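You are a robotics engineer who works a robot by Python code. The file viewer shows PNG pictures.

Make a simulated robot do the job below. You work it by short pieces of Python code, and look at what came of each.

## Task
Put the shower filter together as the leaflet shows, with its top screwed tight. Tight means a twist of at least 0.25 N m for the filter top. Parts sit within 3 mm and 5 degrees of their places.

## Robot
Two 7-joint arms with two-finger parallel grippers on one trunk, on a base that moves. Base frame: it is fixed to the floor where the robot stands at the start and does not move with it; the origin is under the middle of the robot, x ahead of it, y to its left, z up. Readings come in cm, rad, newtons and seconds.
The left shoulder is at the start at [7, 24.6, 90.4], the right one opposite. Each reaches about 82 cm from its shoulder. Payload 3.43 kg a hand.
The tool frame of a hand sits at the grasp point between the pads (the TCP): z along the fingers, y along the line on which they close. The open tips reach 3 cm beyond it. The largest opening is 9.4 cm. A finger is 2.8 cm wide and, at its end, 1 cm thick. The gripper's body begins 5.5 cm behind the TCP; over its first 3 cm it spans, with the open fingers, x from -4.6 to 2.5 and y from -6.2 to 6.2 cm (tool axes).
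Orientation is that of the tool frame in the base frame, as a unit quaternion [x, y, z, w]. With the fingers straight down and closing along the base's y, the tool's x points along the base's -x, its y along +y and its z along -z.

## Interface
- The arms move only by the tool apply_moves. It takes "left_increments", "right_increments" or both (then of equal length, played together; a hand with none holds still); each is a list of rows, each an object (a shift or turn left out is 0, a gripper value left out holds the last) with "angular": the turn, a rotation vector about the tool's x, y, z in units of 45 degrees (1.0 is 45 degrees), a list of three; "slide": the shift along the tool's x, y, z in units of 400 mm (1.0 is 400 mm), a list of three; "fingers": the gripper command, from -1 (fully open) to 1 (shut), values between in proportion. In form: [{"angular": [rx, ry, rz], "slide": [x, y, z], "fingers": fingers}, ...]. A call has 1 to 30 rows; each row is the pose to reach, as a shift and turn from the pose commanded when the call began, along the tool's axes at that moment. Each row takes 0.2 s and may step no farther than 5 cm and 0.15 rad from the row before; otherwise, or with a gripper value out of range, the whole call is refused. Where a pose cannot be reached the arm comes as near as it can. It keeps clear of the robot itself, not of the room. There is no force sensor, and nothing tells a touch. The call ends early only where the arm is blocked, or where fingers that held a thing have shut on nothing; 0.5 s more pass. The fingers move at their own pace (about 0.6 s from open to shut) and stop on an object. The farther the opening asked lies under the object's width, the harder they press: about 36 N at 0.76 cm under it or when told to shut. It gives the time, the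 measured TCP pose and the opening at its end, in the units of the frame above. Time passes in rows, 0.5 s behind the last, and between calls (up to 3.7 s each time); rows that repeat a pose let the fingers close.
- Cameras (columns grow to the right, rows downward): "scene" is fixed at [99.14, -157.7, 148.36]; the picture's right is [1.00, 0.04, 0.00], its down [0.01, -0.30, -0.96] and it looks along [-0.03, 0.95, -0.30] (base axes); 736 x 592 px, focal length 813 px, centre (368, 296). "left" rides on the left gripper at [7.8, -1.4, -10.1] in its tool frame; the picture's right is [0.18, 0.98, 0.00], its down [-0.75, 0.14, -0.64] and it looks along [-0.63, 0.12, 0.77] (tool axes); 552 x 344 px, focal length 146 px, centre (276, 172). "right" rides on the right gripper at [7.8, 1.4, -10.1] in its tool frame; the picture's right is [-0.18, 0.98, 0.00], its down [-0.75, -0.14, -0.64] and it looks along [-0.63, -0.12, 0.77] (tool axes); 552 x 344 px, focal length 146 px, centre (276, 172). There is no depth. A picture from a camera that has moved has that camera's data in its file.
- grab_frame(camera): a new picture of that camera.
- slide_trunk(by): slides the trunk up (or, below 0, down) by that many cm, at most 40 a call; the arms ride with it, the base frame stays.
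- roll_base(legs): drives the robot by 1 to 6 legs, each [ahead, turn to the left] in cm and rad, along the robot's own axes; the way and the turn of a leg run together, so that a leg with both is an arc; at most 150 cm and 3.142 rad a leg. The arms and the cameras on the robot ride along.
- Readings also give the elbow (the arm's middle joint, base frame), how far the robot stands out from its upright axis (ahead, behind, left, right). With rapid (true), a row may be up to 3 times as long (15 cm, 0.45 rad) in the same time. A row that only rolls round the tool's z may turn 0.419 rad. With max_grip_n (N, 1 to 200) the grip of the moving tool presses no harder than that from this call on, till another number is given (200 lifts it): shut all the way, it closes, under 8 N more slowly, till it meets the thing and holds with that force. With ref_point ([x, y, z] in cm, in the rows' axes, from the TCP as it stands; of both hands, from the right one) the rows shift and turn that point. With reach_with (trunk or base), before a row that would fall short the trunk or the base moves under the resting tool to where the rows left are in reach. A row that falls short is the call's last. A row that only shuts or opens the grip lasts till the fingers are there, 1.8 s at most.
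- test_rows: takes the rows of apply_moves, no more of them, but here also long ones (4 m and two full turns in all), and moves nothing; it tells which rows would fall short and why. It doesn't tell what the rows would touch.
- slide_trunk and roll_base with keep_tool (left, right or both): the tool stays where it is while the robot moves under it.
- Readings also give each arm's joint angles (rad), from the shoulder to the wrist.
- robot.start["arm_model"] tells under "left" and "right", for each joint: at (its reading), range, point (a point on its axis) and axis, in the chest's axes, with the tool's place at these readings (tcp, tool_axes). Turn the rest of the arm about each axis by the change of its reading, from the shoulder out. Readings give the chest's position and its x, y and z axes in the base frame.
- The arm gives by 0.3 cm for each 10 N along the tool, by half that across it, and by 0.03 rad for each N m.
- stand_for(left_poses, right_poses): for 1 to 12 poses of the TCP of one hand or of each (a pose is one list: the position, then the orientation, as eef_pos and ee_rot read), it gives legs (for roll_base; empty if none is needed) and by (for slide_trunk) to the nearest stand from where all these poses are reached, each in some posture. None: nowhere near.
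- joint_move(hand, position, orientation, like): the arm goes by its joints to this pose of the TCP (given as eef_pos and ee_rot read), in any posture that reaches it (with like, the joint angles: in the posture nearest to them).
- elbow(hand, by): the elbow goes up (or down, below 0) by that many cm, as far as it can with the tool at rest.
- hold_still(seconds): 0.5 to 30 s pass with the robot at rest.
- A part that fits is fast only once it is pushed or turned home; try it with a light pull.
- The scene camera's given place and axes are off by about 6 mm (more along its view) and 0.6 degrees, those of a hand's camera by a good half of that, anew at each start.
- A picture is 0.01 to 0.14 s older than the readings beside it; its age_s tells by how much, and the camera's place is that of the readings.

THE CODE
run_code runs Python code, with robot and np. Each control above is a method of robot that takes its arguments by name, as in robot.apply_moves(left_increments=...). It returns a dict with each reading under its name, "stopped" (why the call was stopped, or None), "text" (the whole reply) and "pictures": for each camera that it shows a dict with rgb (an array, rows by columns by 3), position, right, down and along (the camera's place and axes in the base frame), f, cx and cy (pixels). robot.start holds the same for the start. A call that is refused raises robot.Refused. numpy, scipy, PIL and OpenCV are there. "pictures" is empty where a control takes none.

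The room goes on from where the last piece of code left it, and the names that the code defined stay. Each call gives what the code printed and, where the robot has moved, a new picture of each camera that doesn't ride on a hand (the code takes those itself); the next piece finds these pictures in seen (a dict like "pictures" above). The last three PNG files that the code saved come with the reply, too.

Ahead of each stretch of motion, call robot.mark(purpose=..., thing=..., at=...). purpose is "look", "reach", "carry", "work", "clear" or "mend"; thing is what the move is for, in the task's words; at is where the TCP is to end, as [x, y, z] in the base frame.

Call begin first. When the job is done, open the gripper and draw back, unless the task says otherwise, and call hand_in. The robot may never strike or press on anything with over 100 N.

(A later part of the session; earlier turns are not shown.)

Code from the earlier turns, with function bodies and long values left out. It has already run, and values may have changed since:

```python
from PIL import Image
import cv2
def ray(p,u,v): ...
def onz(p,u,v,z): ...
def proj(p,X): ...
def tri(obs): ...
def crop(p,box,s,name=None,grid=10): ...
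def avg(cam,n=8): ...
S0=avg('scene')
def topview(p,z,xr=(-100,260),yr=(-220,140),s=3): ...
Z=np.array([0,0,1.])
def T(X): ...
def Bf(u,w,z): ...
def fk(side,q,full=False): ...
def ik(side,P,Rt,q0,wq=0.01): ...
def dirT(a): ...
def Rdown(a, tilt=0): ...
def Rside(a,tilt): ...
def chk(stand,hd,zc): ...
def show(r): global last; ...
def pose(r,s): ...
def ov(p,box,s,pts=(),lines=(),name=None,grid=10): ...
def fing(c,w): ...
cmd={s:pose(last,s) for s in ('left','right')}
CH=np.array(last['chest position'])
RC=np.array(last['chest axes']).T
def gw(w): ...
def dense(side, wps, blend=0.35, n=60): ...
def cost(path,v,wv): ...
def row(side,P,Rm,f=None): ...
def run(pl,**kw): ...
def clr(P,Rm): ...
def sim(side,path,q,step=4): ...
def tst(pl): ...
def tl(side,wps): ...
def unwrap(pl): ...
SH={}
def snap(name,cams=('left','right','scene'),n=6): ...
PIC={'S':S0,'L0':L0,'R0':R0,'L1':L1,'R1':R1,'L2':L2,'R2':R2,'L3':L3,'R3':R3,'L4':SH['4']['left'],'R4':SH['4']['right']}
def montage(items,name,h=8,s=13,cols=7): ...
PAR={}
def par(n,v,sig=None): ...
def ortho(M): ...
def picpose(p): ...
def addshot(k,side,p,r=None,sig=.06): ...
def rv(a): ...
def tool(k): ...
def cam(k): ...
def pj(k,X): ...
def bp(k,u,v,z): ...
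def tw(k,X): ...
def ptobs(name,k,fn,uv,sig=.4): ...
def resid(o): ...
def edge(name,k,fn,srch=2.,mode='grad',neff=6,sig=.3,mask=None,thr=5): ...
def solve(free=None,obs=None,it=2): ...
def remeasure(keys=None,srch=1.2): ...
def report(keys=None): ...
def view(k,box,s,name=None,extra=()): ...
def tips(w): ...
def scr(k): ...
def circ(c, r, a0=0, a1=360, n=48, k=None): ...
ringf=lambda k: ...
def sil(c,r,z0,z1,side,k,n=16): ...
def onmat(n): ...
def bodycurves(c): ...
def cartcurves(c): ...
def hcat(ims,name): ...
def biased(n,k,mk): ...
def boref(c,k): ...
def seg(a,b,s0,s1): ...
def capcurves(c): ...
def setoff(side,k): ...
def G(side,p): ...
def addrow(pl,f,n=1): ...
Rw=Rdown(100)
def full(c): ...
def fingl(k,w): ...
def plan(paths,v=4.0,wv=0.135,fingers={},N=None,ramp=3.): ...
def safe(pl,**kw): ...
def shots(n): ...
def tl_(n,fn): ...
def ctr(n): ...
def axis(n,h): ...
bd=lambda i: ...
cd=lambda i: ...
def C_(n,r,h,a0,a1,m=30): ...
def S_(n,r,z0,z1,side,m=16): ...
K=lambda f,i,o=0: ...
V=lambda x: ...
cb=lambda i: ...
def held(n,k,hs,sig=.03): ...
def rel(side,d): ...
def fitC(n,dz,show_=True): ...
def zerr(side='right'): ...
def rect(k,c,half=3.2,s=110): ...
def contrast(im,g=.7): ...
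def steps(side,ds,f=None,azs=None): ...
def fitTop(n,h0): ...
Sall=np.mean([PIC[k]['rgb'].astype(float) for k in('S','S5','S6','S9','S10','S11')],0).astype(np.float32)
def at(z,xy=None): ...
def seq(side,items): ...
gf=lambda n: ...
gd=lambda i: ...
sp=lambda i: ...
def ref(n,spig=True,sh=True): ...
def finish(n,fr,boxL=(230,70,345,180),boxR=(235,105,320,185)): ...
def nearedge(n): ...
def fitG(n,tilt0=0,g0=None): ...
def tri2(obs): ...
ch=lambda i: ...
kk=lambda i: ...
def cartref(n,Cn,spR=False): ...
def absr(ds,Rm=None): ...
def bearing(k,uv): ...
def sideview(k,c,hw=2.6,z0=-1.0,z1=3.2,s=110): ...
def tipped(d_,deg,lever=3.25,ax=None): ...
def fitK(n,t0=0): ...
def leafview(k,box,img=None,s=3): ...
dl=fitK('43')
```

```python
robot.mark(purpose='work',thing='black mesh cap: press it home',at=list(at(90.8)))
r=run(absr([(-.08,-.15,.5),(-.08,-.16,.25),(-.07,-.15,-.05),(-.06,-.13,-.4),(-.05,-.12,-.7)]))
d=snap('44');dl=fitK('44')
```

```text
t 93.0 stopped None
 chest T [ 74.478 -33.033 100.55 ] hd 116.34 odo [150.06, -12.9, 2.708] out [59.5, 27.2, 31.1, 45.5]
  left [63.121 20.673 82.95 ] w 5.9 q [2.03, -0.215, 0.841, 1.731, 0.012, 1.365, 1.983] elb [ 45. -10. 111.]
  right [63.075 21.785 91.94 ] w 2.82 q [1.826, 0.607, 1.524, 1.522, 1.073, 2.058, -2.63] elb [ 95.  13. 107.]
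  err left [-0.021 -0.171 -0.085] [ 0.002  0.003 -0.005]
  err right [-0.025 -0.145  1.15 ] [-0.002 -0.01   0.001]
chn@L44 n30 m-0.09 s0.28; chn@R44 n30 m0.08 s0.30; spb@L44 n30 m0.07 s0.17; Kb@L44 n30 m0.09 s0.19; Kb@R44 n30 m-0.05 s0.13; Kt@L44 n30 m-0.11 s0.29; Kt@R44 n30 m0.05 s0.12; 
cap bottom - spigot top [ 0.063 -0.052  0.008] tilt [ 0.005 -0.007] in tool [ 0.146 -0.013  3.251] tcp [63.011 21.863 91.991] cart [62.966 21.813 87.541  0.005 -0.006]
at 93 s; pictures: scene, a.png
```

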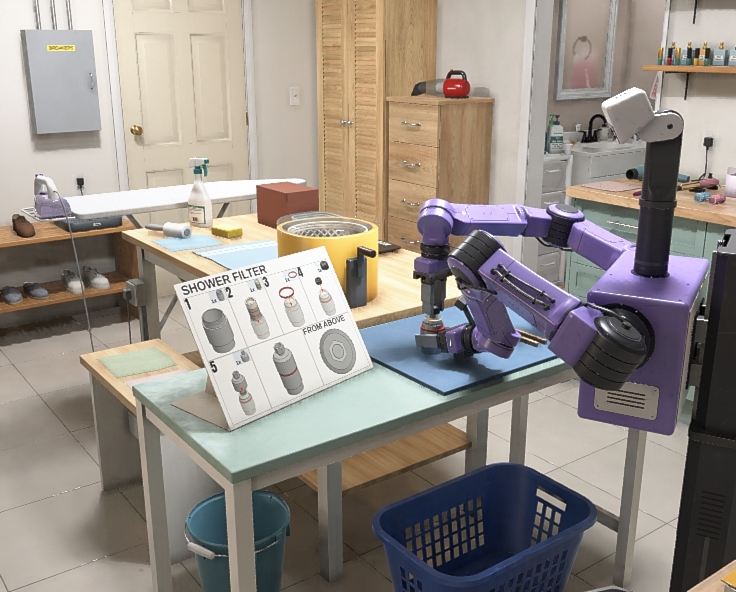

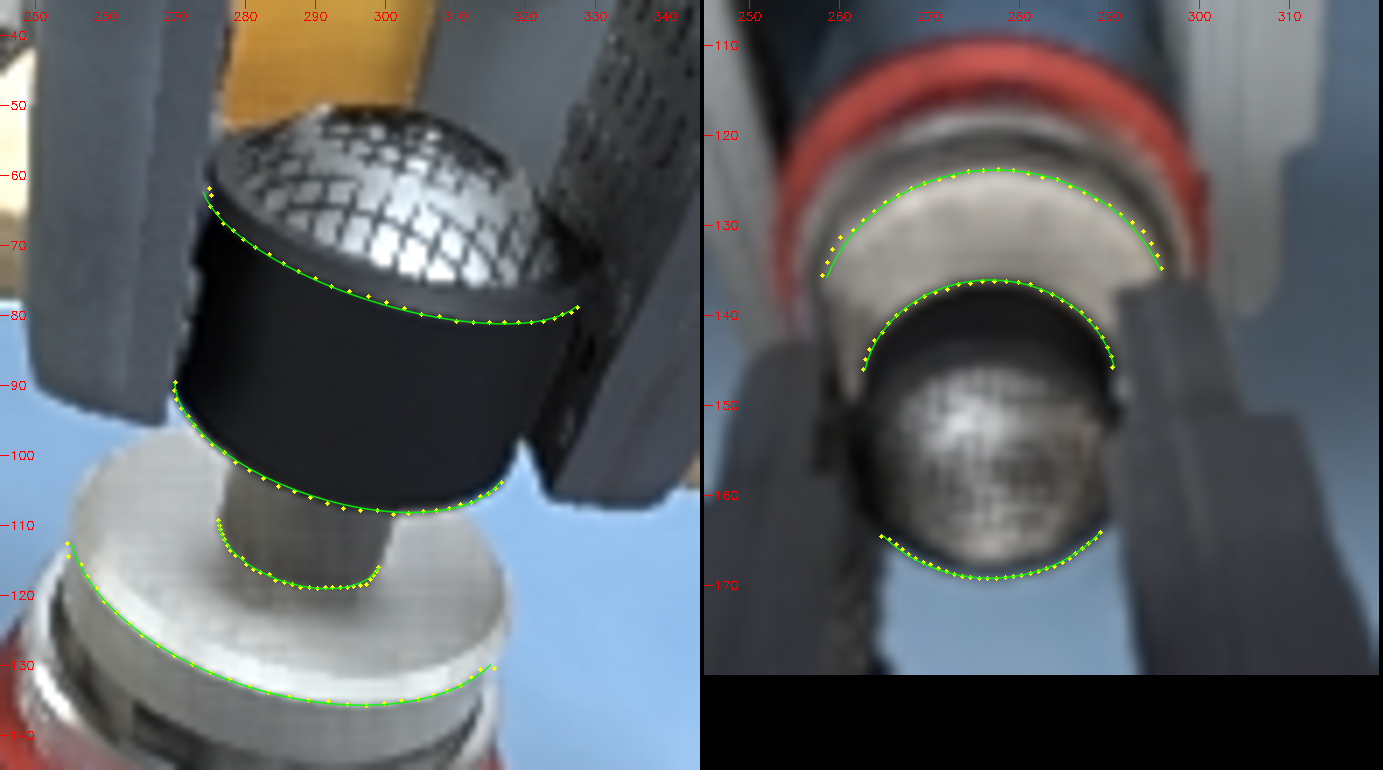

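```python
a=leafview('S',(500,220,740,620),Sall,2.3);a=(255*(a/255.)**(1/.75)).astype(np.uint8)
hsv=cv2.cvtColor(a,cv2.COLOR_RGB2HSV);hsv[...,1]=np.clip(hsv[...,1]*2.0,0,255);a2=cv2.cvtColor(hsv,cv2.COLOR_HSV2RGB)
hcat([a,a2,crop(S0,(550,278,578,318),20,None,0)],'a.png')
```

```text
at 93 s; pictures: a.png
```

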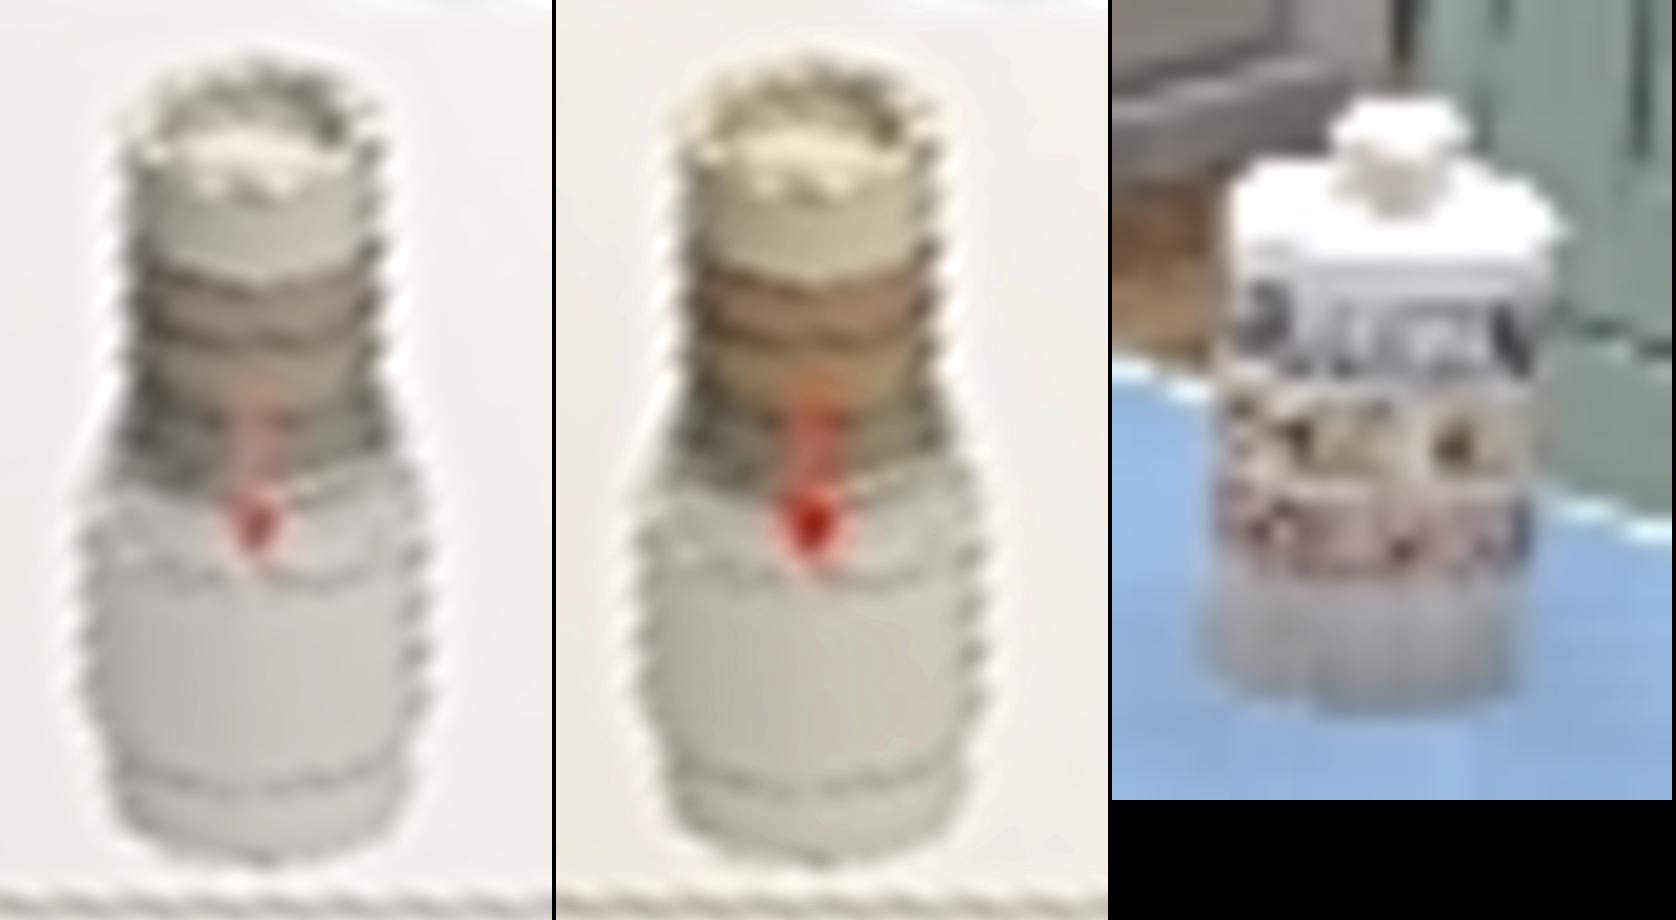

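```python
CAPXY=np.array([71.,31.5]);R90=Rdown(92)
robot.mark(purpose='mend',thing='black mesh cap: set it aside',at=list(at(82.3,CAPXY)))
path=dense('right',[(at(93.6),Rw),(at(92.5,CAPXY),Rdown(94)),(at(83.2,CAPXY),R90)],blend=.55)
pl=plan({'right':path},v=3,fingers={'right':1},ramp=3)
def ext(pl,side,items):
    for P,Rm,f in items: pl[0][side+'_increments'].append(row(side,P,Rm,f))
    pl[1][side]=items[-1][:2];return unwrap(pl)
ext(pl,'right',[(at(82.6,CAPXY),R90,1),(at(82.3,CAPXY),R90,1),(at(82.3,CAPXY),R90,1),(at(82.3,CAPXY),R90,gw(4.5))])
r=safe(pl)
d=snap('45',('right','left'))
robot.mark(purpose='mend',thing='red ring: take it off again',at=list(at(88.1)))
xy=np.array([63.05,21.88])
path=dense('right',[(at(92.5,CAPXY),Rdown(94)),(at(93.6,xy),Rw),(at(89.8,xy),Rw)],blend=.55)
pl=plan({'right':path},v=3.5,fingers={'right':gw(7)},ramp=3);ext(pl,'right',[(at(89,xy),Rw,gw(7)),(at(88.4,xy),Rw,gw(7)),(at(88.1,xy),Rw,gw(7))])
r=safe(pl)
d=snap('46');L,Rr,Bn,fr=ref('46',sh=False);cartref('46','C46',True);finish('46',fr)
print('tcp',tool('R46')[0],'cart',PAR['C46'],'shoulder z',axis(Bn,bd(5)))
hcat([view('L46',(215,90,345,180),7,extra=fingl('R46',7)),crop(d['scene'],(412,300,452,345),14),crop(SH['45']['right'],(245,120,310,185),6)],'a.png')
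```

```text
{'right_increments': 14} every row is in reach
t 96.1 stopped None
 chest T [ 74.526 -32.829 100.39 ] hd 116.35 odo [150.06, -12.9, 2.708] out [64.3, 27.2, 31.1, 49.0]
  left [63.127 20.681 82.95 ] w 5.9 q [2.033, -0.215, 0.841, 1.737, 0.012, 1.367, 1.981] elb [ 46. -11. 111.]
  right [70.929 31.561 82.44 ] w 4.53 q [1.663, 0.744, 1.461, 1.353, 1.052, 1.871, -2.71] elb [ 99.  13. 102.]
  err left [-0.015 -0.163 -0.085] [-0.002  0.004 -0.003]
  err right [-0.071  0.061  0.14 ] [ 0.002  0.004 -0.002]
{'right_increments': 12} every row is in reach
t 98.9 stopped None
 chest T [ 74.419 -32.948 100.41 ] hd 116.35 odo [150.06, -12.9, 2.708] out [59.8, 27.2, 31.1, 45.9]
  left [63.127 20.681 82.95 ] w 5.9 q [2.035, -0.213, 0.843, 1.738, 0.014, 1.367, 1.981] elb [ 46. -11. 111.]
  right [63.096 21.973 88.16 ] w 7.03 q [1.761, 0.618, 1.508, 1.546, 1.073, 1.984, -2.581] elb [ 96.  13. 105.]
  err left [-0.015 -0.163 -0.085] [-0.002  0.004 -0.003]
  err right [0.046 0.093 0.06 ] [-0.002  0.005  0.003]
spb@L46 n30 m0.05 s0.11; spb@R46 n30 m-0.17 s0.20; far1@L46 n28 m0.11 s0.49; far2@L46 n30 m0.03 s0.28; chn@L46 n30 m0.05 s0.25; chn@R46 n30 m0.07 s0.17; Ctop@R46 n30 m-0.10 s0.49; 
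tcp [62.921 21.945 88.159] cart [62.997 21.87  87.524  0.003 -0.009] shoulder z [62.987 21.909 84.976]
at 99 s; pictures: scene, a.png
```

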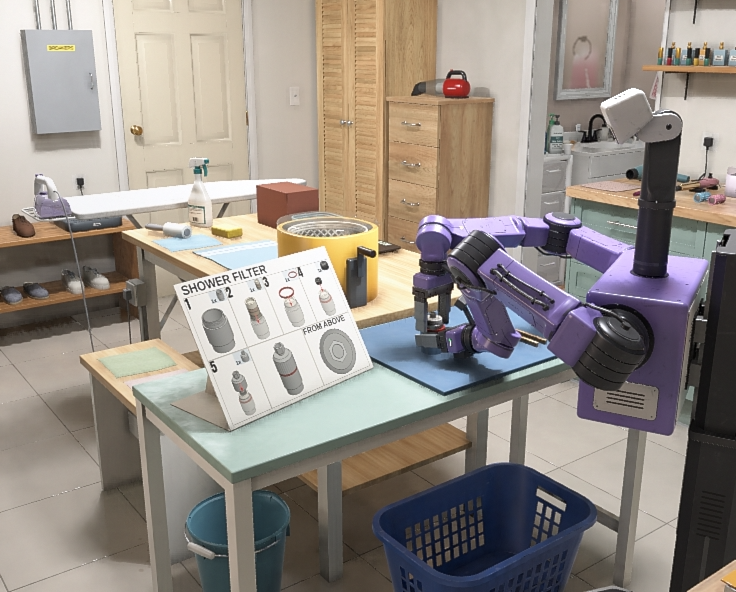

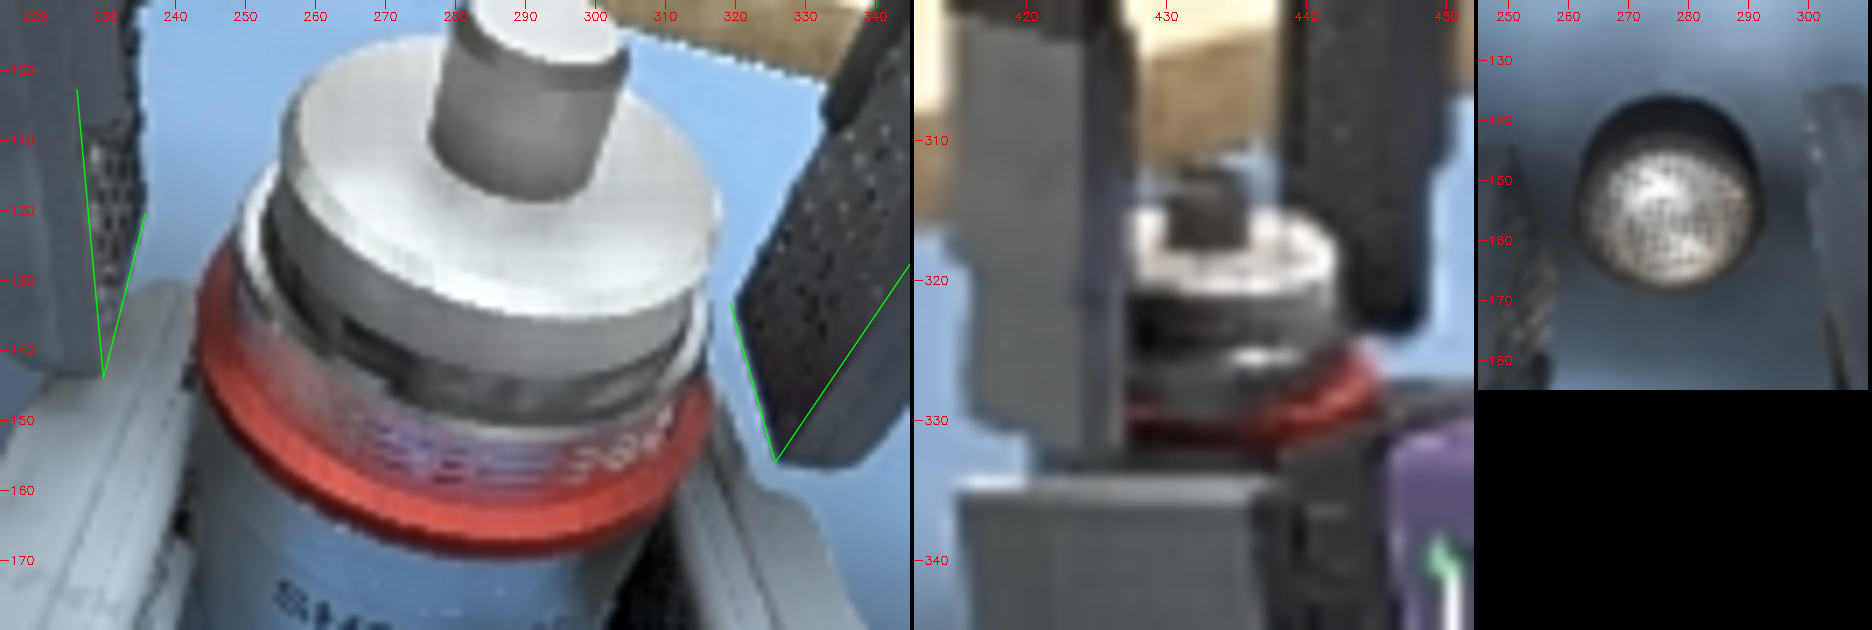

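```python
r=run(seq('right',[(at(87.98,xy+[.03,0]),Rw,gw(7)),(at(87.98,xy+[.03,0]),Rw,1)]),max_grip_n=8)
if r['right_grip_width']<5.78:
    r=run(steps('right',[(0,0,.3),(0,0,.7),(0,0,1.2),(0,0,1.8)],1))
d=snap('47');hcat([crop(d['left'],(220,60,350,190),7),crop(d['right'],(235,100,320,190),9)],'a.png')
```

```text
t 100.2 stopped None
 chest T [ 74.419 -32.948 100.41 ] hd 116.34 odo [150.06, -12.9, 2.708] out [59.8, 27.2, 31.1, 45.9]
  left [63.113 20.679 82.95 ] w 5.9 q [2.035, -0.213, 0.843, 1.738, 0.012, 1.367, 1.983] elb [ 45. -11. 111.]
  right [62.957 21.879 87.99 ] w 5.8 q [1.759, 0.62, 1.506, 1.548, 1.073, 1.981, -2.578] elb [ 95.  13. 105.]
  err left [-0.029 -0.165 -0.085] [-0.001  0.004 -0.004]
  err right [-0.123 -0.001  0.01 ] [-0.002  0.005  0.003]
at 100 s; pictures: scene, a.png
```

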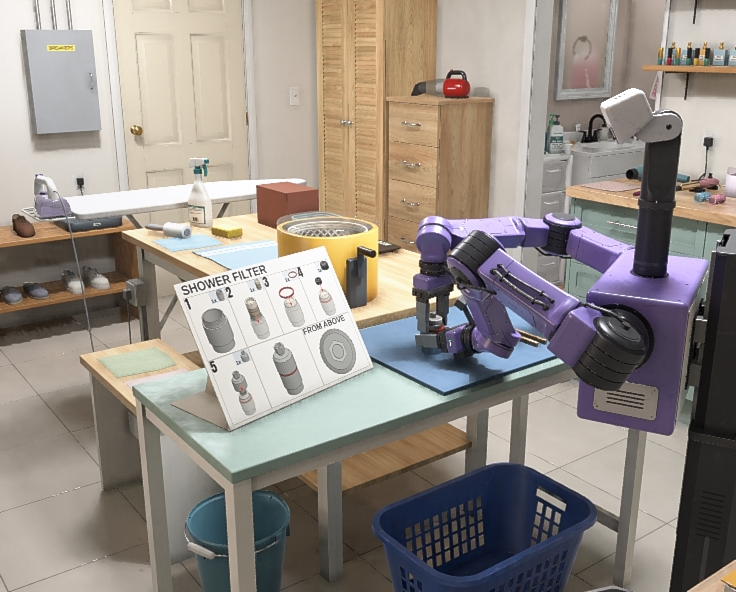

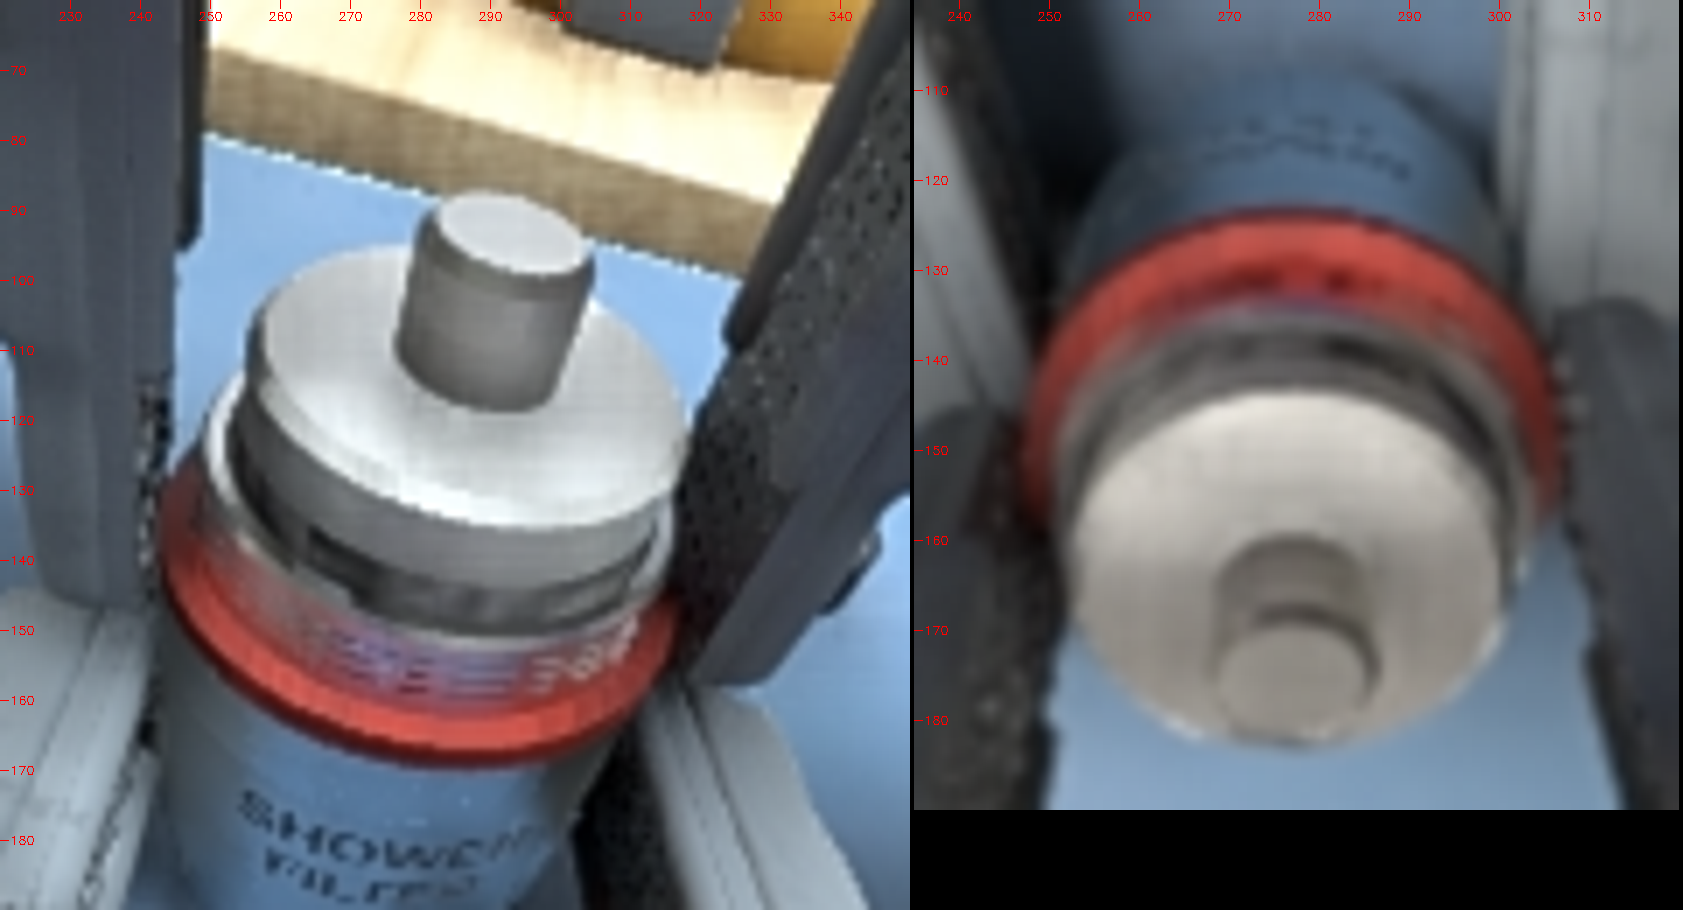

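```python
r=run(steps('right',[(0,0,.25),(0,0,.6),(0,0,1.1),(0,0,1.8)],1))
d=snap('48');hcat([crop(d['left'],(220,60,350,190),7),crop(d['right'],(235,100,320,190),9)],'a.png')
```

```text
t 101.4 stopped None
 chest T [ 74.419 -32.948 100.42 ] hd 116.34 odo [150.06, -12.9, 2.708] out [59.7, 27.2, 31.1, 45.8]
  left [63.096 20.77  83.17 ] w 5.9 q [2.035, -0.213, 0.843, 1.735, 0.014, 1.365, 1.979] elb [ 45. -11. 111.]
  right [63.026 21.58  89.88 ] w 5.64 q [1.796, 0.613, 1.504, 1.538, 1.089, 2.014, -2.601] elb [ 95.  12. 106.]
  err left [-0.046 -0.074  0.135] [ 0.     0.004 -0.003]
  err right [-0.054 -0.3    0.1  ] [-0.002  0.007  0.003]
at 101 s; pictures: scene, a.png
```

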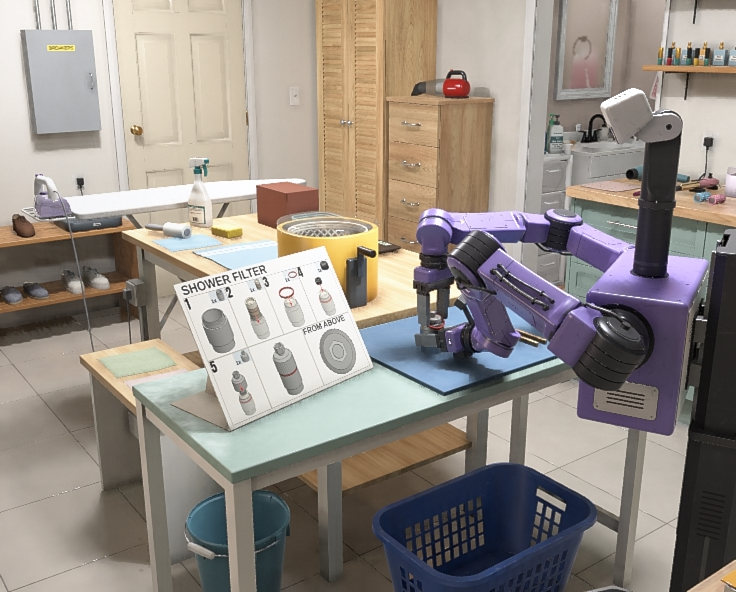

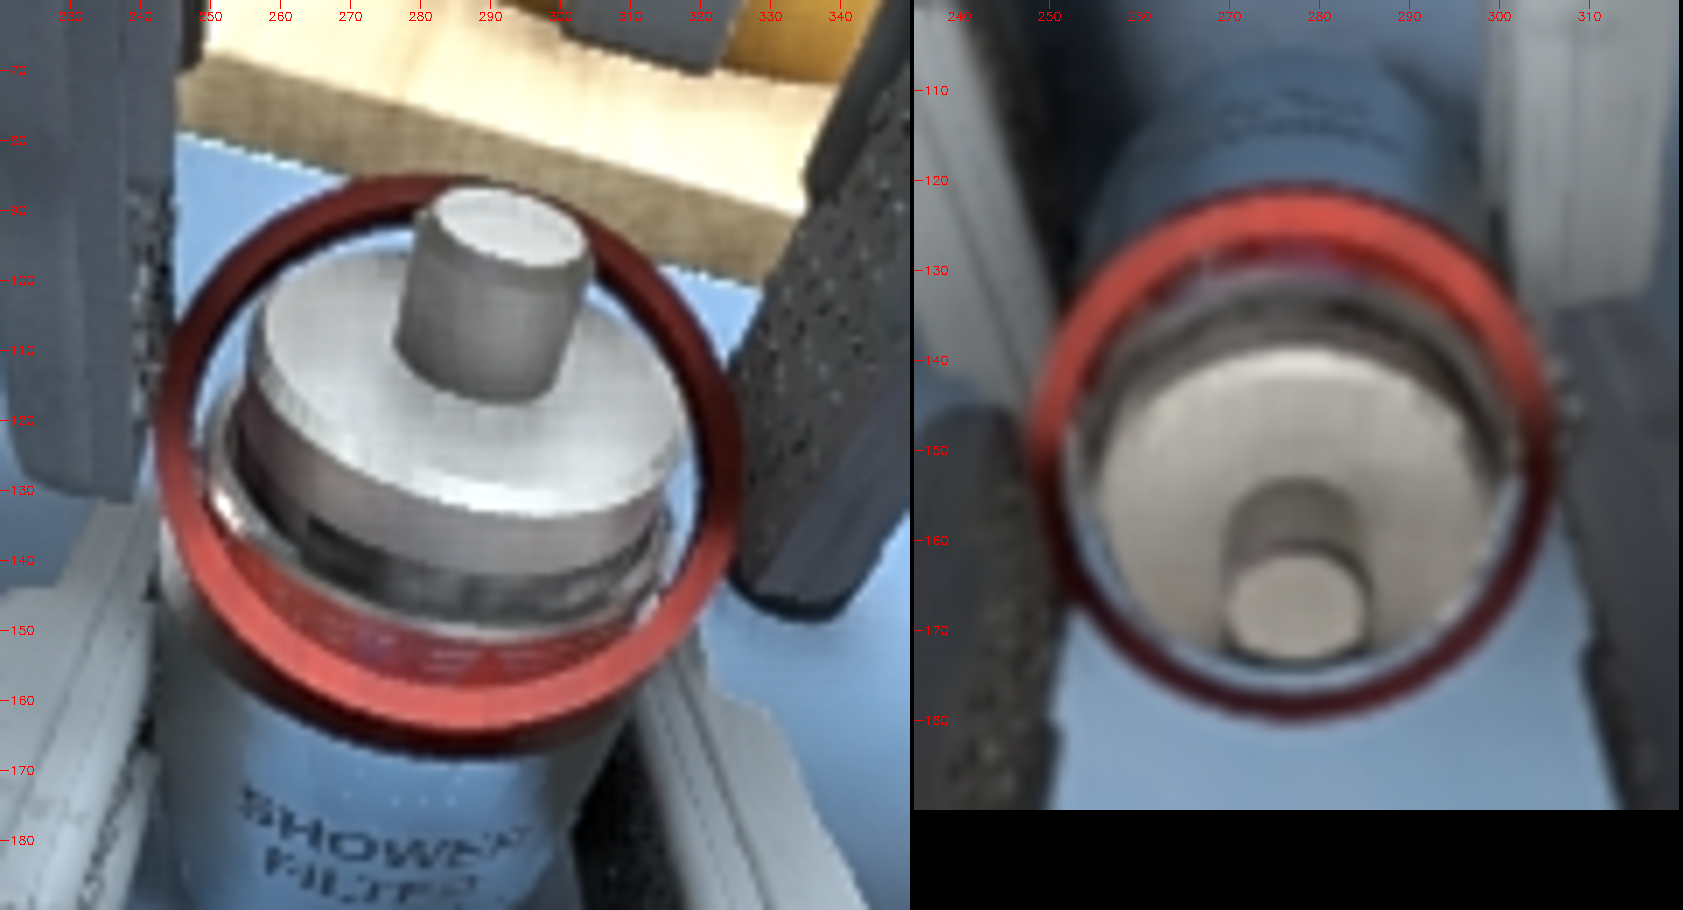

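```python
r=run(steps('right',[(0.05,-.5,0),(0.1,-.75,.2),(0.1,-.8,1.0),(0.1,-.8,2.2),(0.1,-.8,3.4),(0.1,-.7,4.2)],1))
d=snap('49',('right',))
RINGXY=np.array([81.,31.5])
assert r['right_grip_width']>5.4
path=dense('right',[(at(94,np.array([76.,29.])),Rdown(88)),(at(84.2,RINGXY),Rdown(85))],blend=.7)
pl=plan({'right':path},v=3,fingers={'right':1},ramp=3);R85=Rdown(85)
ext(pl,'right',[(at(83.4,RINGXY),R85,1),(at(82.7,RINGXY+[0,.15]),R85,1),(at(82.2,RINGXY+[0,.25]),R85,1),(at(82.2,RINGXY+[0,.25]),R85,1),(at(82.2,RINGXY+[0,.25]),R85,gw(7))])
r=safe(pl)
d=snap('50');hcat([crop(SH['49']['right'],(235,100,320,190),7),crop(d['right'],(215,90,400,190),6)],'a.png')
```

```text
t 103.2 stopped None
 chest T [ 74.501 -32.796 100.58 ] hd 116.34 odo [150.06, -12.9, 2.708] out [59.1, 27.2, 31.1, 45.4]
  left [63.113 20.743 83.01 ] w 5.85 q [2.033, -0.215, 0.841, 1.737, 0.012, 1.367, 1.981] elb [ 45. -11. 111.]
  right [63.174 21.092 93.78 ] w 5.65 q [1.868, 0.602, 1.527, 1.52, 1.091, 2.108, -2.648] elb [ 95.  12. 108.]
  err left [-0.029 -0.101 -0.025] [ 0.     0.004 -0.003]
  err right [-0.006 -0.088 -0.2  ] [-0.002  0.005  0.003]
{'right_increments': 16} every row is in reach
t 106.7 stopped None
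 chest T [ 74.507 -32.788 100.61 ] hd 116.35 odo [150.06, -12.9, 2.708] out [59.9, 27.2, 31.1, 54.7]
  left [63.119 20.751 83.01 ] w 5.85 q [2.033, -0.215, 0.841, 1.737, 0.012, 1.367, 1.981] elb [ 45. -11. 111.]
  right [80.9   31.727 82.17 ] w 7.04 q [1.7, 1.031, 1.421, 1.538, 1.051, 1.854, -2.686] elb [107.  10. 102.]
  err left [-0.022 -0.093 -0.025] [-0.001  0.003 -0.002]
  err right [-0.1   -0.023 -0.03 ] [-0.004 -0.003 -0.003]
at 107 s; pictures: scene, a.png
```

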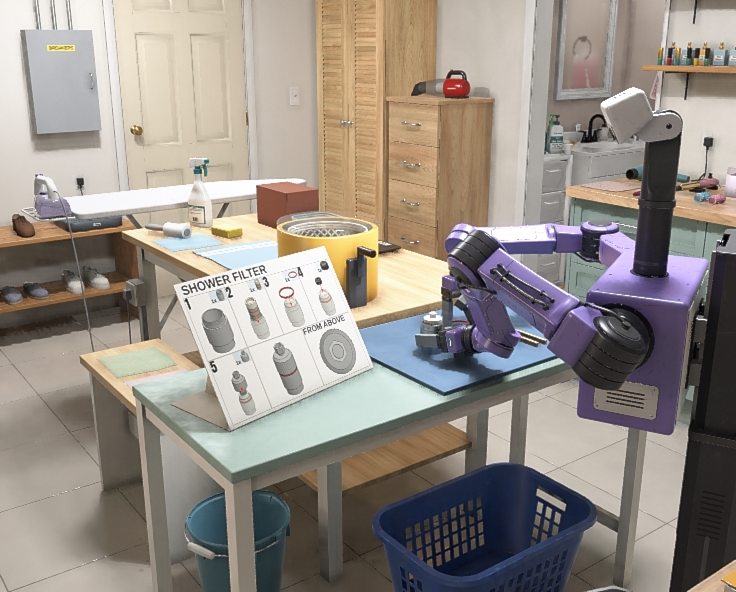

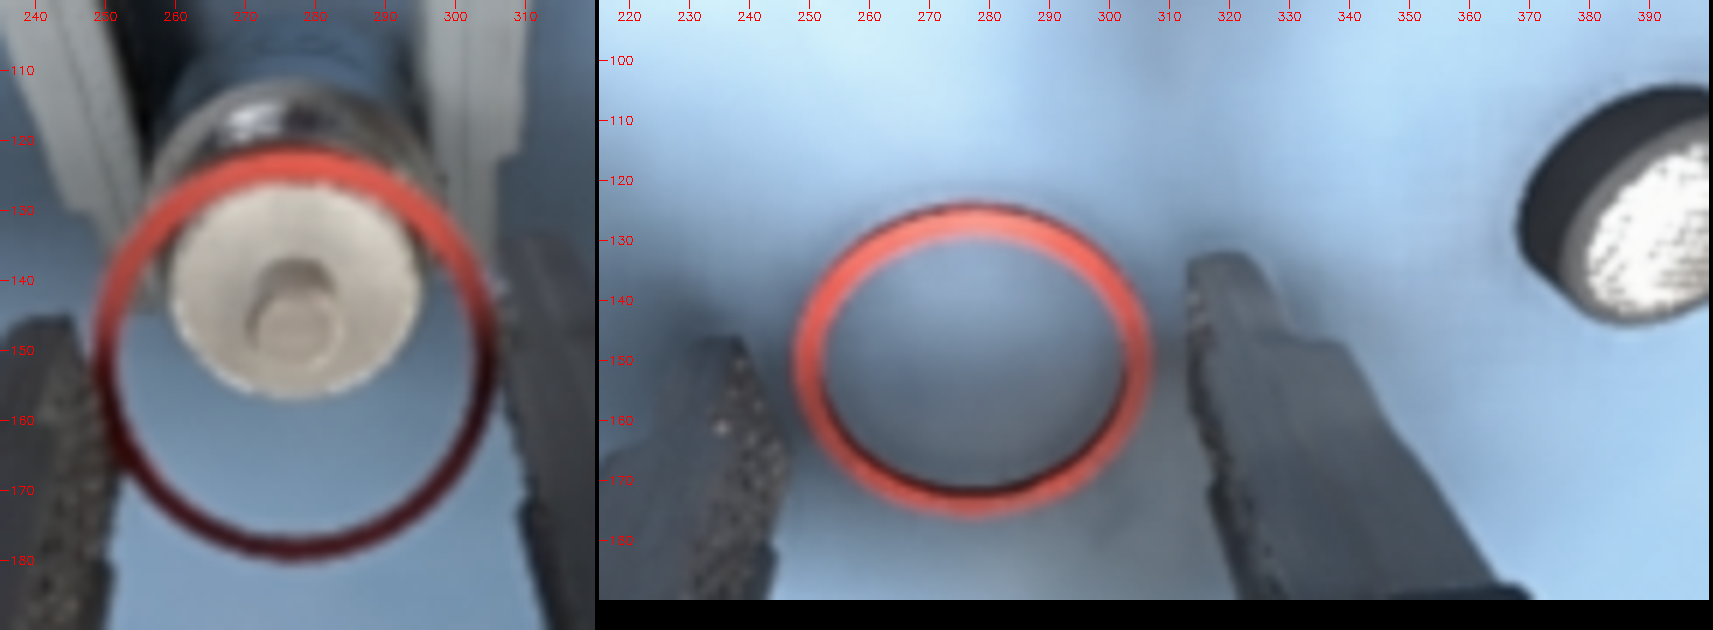

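```python
def rollz(Rm,deg): return Rm@rv([0,0,np.radians(deg)])
def tl(side,wps):
    pl=unwrap(({side+'_increments':[row(side,*w) for w in wps]},None));print(robot.test_rows(**pl[0])['text'])
for az in(97,80):
  Rh=Rside(az,0);Ph=at(92.5)-1.2*Rh[:,2]
  for sg in(1,-1):
    print(az,sg);tl('left',[(Ph,Rh)]+[(Ph,rollz(Rh,sg*a)) for a in range(20,181,20)])
q=np.array(last['left_joint angles']);Rh=Rside(97,0);Ph=at(92.5)-1.2*Rh[:,2]
for a in(0,20,-20): print(a,ik('left',RC.T@(Ph-CH),RC.T@rollz(Rh,a),q))
hcat([crop(SH['28']['left'],(200,70,350,205),5),crop(SH['50']['left'],(200,70,350,205),5)],'a.png')
```

```text
97 1
every row is in reach
97 -1
left hand would fall short: row 9, 10 (row 9: the arm would meet the robot's body; short by 0.0 cm and 0.279 rad; another posture of the arm reaches the last pose; with reach_with the robot looks for a place from which the rows are in reach)
80 1
every row is in reach
80 -1
left hand would fall short: row 10 (row 10: the arm would meet the robot's body; short by 0.0 cm and 0.227 rad; another posture of the arm reaches the last pose; with reach_with the robot looks for a place from which the rows are in reach)
0 (array([ 2.212, -0.206,  0.87 ,  1.807, -0.1  ,  1.516,  1.998]), np.float64(1.696983377967235e-06))
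20 (array([ 2.307, -0.288,  0.811,  1.807, -0.012,  1.465,  1.775]), np.float64(1.850681666773449e-06))
-20 (array([ 2.113, -0.128,  0.936,  1.807, -0.188,  1.558,  2.221]), np.float64(2.91130561474898e-06))
at 107 s; pictures: scene, a.png
```

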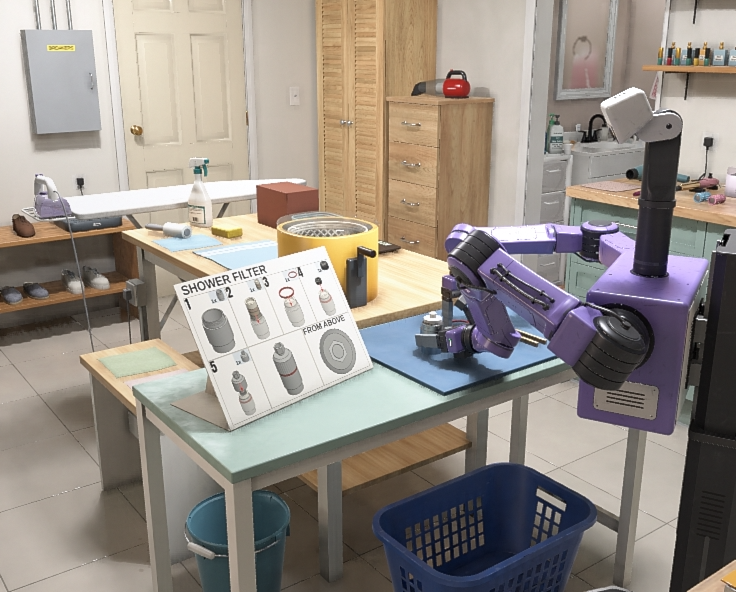

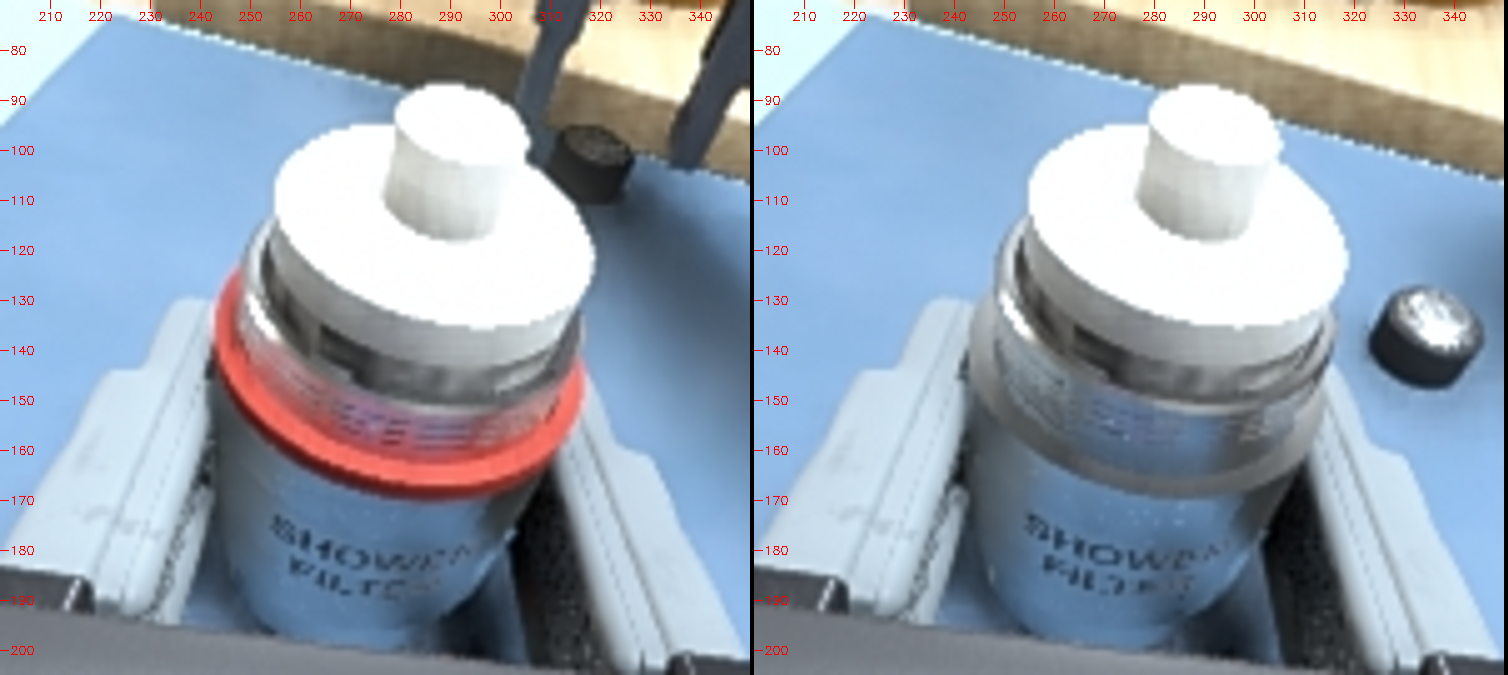

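```python
xy=np.array([63.06,21.9])
robot.mark(purpose='mend',thing='cartridge: draw it out to turn it over',at=list(at(94.1,xy)))
path=dense('right',[(at(92,RINGXY+[-1,0]),Rdown(87)),(at(94,xy),Rw),(at(90.8,xy),Rw)],blend=.6)
pl=plan({'right':path},v=3.8,fingers={'right':gw(6)},ramp=3)
for i in range(3): pl[0]['right_increments'][i]['fingers']=gw(7)
ext(pl,'right',[(at(90,xy),Rw,gw(6)),(at(89.45,xy),Rw,gw(6)),(at(89.45,xy),Rw,gw(6)),(at(89.45,xy),Rw,1)])
r=safe(pl,max_grip_n=200)
assert 4.05<r['right_grip_width']<4.35
r=run(plan({'right':dense('right',[(at(94.1,xy),Rw)])},v=.9,fingers={'right':1},ramp=2))
d=snap('51');hcat([crop(d['left'],(220,20,360,190),5),crop(d['right'],(235,90,320,190),9)],'a.png')
```

```text
{'right_increments': 14} every row is in reach
t 110.5 stopped None
 chest T [ 74.507 -32.788 100.6  ] hd 116.35 odo [150.06, -12.9, 2.708] out [59.7, 27.2, 31.1, 45.8]
  left [63.126 20.759 83.01 ] w 5.85 q [2.033, -0.215, 0.841, 1.737, 0.012, 1.367, 1.981] elb [ 45. -11. 111.]
  right [63.123 21.798 89.35 ] w 4.17 q [1.773, 0.62, 1.527, 1.545, 1.061, 2.019, -2.597] elb [ 95.  13. 106.]
  err left [-0.016 -0.085 -0.025] [ 0.     0.004 -0.003]
  err right [ 0.063 -0.102 -0.1  ] [-0.003 -0.003  0.005]
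t 112.3 stopped None
 chest T [ 74.506 -32.774 100.6  ] hd 116.35 odo [150.06, -12.9, 2.708] out [59.8, 27.2, 31.1, 45.3]
  left [63.124 20.773 83.02 ] w 5.85 q [2.033, -0.215, 0.841, 1.737, 0.012, 1.367, 1.981] elb [ 45. -11. 111.]
  right [63.07  21.955 94.06 ] w 4.17 q [1.873, 0.593, 1.517, 1.491, 1.093, 2.103, -2.665] elb [ 95.  12. 108.]
  err left [-0.018 -0.071 -0.015] [-0.001  0.003 -0.002]
  err right [ 0.01   0.055 -0.04 ] [-0.003 -0.001  0.005]
at 112 s; pictures: scene, a.png
```

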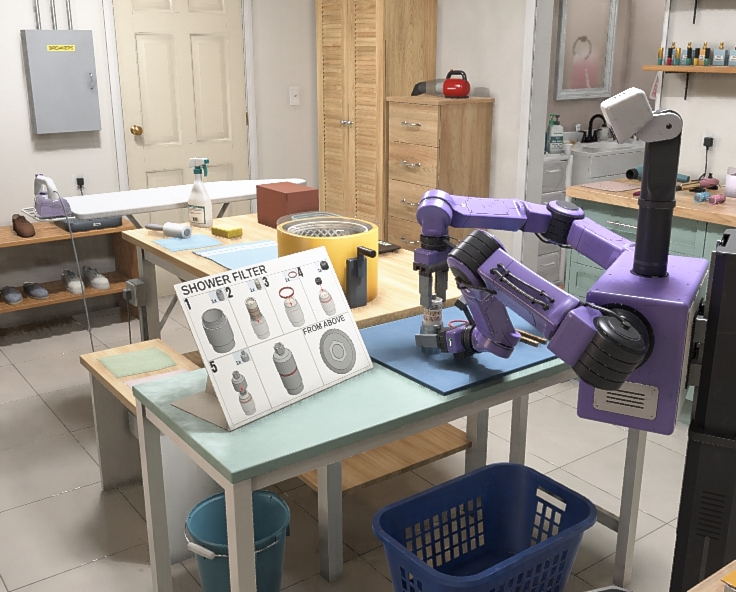

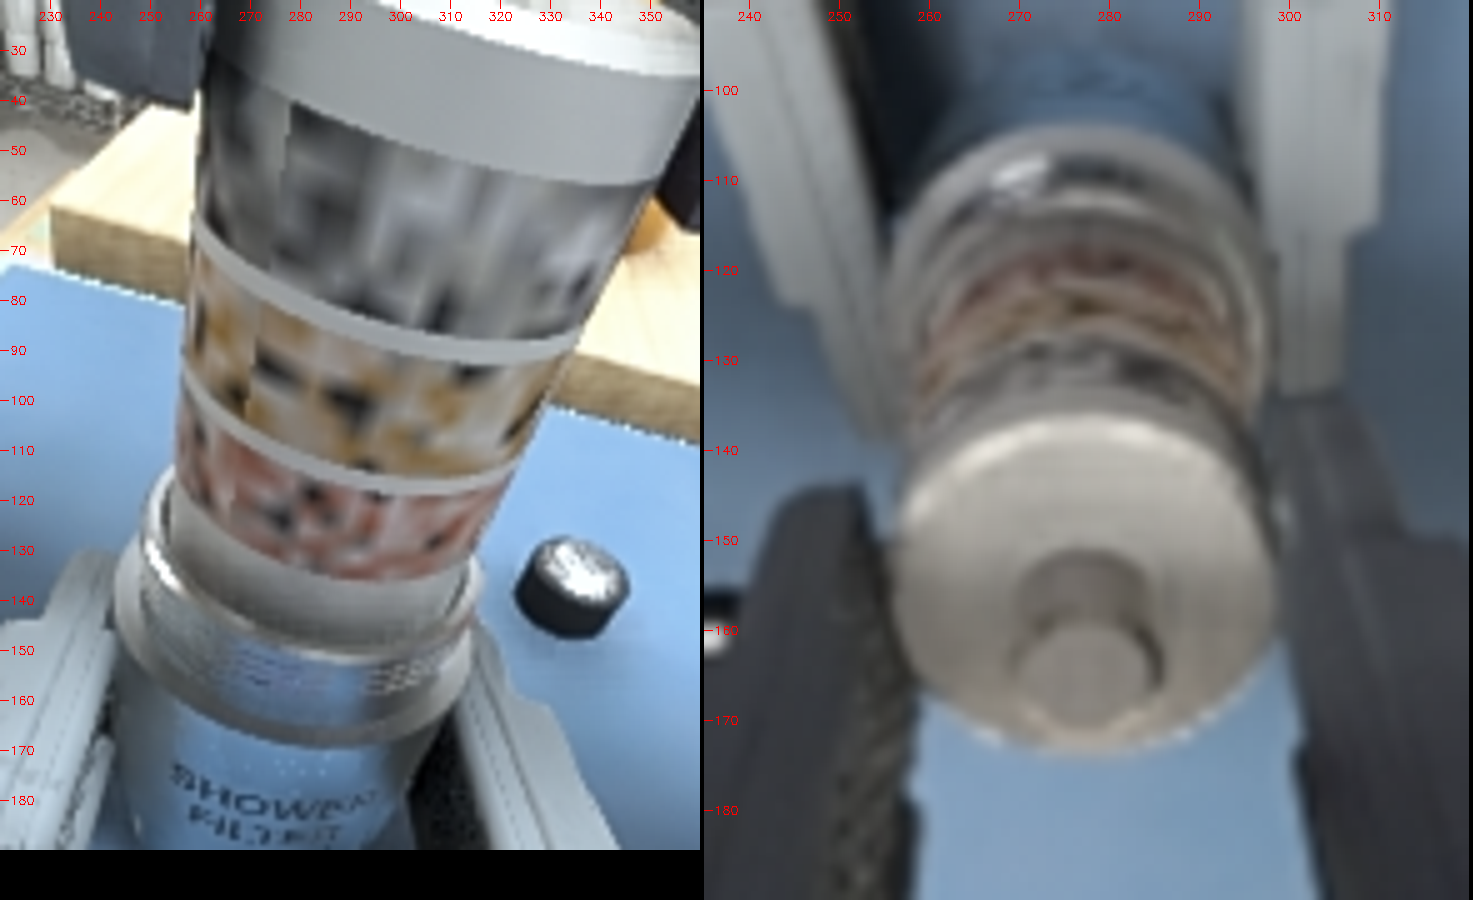

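```python
Pbody=cmd['left'][0].copy();LX=np.array([63.,22.]);Rh=Rside(97,0)
def Lat(z,back=0): return at(z,LX)-(1.2+back)*Rh[:,2]
robot.mark(purpose='mend',thing='cartridge: hand it over and turn it over',at=list(Lat(89.05)))
pl=plan({'left':dense('left',[(Pbody+1.5*Z,Rside(97,13)),(Lat(89.05),Rh)])},v=1.8,fingers={'left':gw(7.6)},ramp=2)
pl[0]['left_increments'].insert(0,row('left',*cmd['left'],gw(7.6)))
addrow(pl,{'left':gw(7.6)});addrow(pl,{'left':1})
r=safe(pl)
d=snap('52');hcat([crop(d['left'],(220,60,360,210),5),crop(d['scene'],(405,280,465,360),10)],'a.png')
```

```text
{'left_increments': 8} every row is in reach
t 115.2 stopped None
 chest T [ 74.507 -32.788 100.55 ] hd 116.35 odo [150.06, -12.9, 2.708] out [59.7, 27.2, 31.1, 45.2]
  left [63.254 20.631 89.22 ] w 4.18 q [2.103, -0.218, 0.848, 1.777, -0.195, 1.581, 1.972] elb [ 46. -12. 113.]
  right [63.001 21.933 94.1  ] w 4.17 q [1.876, 0.593, 1.515, 1.489, 1.093, 2.105, -2.667] elb [ 95.  12. 108.]
  err left [ 0.108 -0.178  0.17 ] [ 0.    -0.    -0.003]
  err right [-0.059  0.033  0.   ] [-0.003 -0.001  0.005]
at 115 s; pictures: scene, a.png
```

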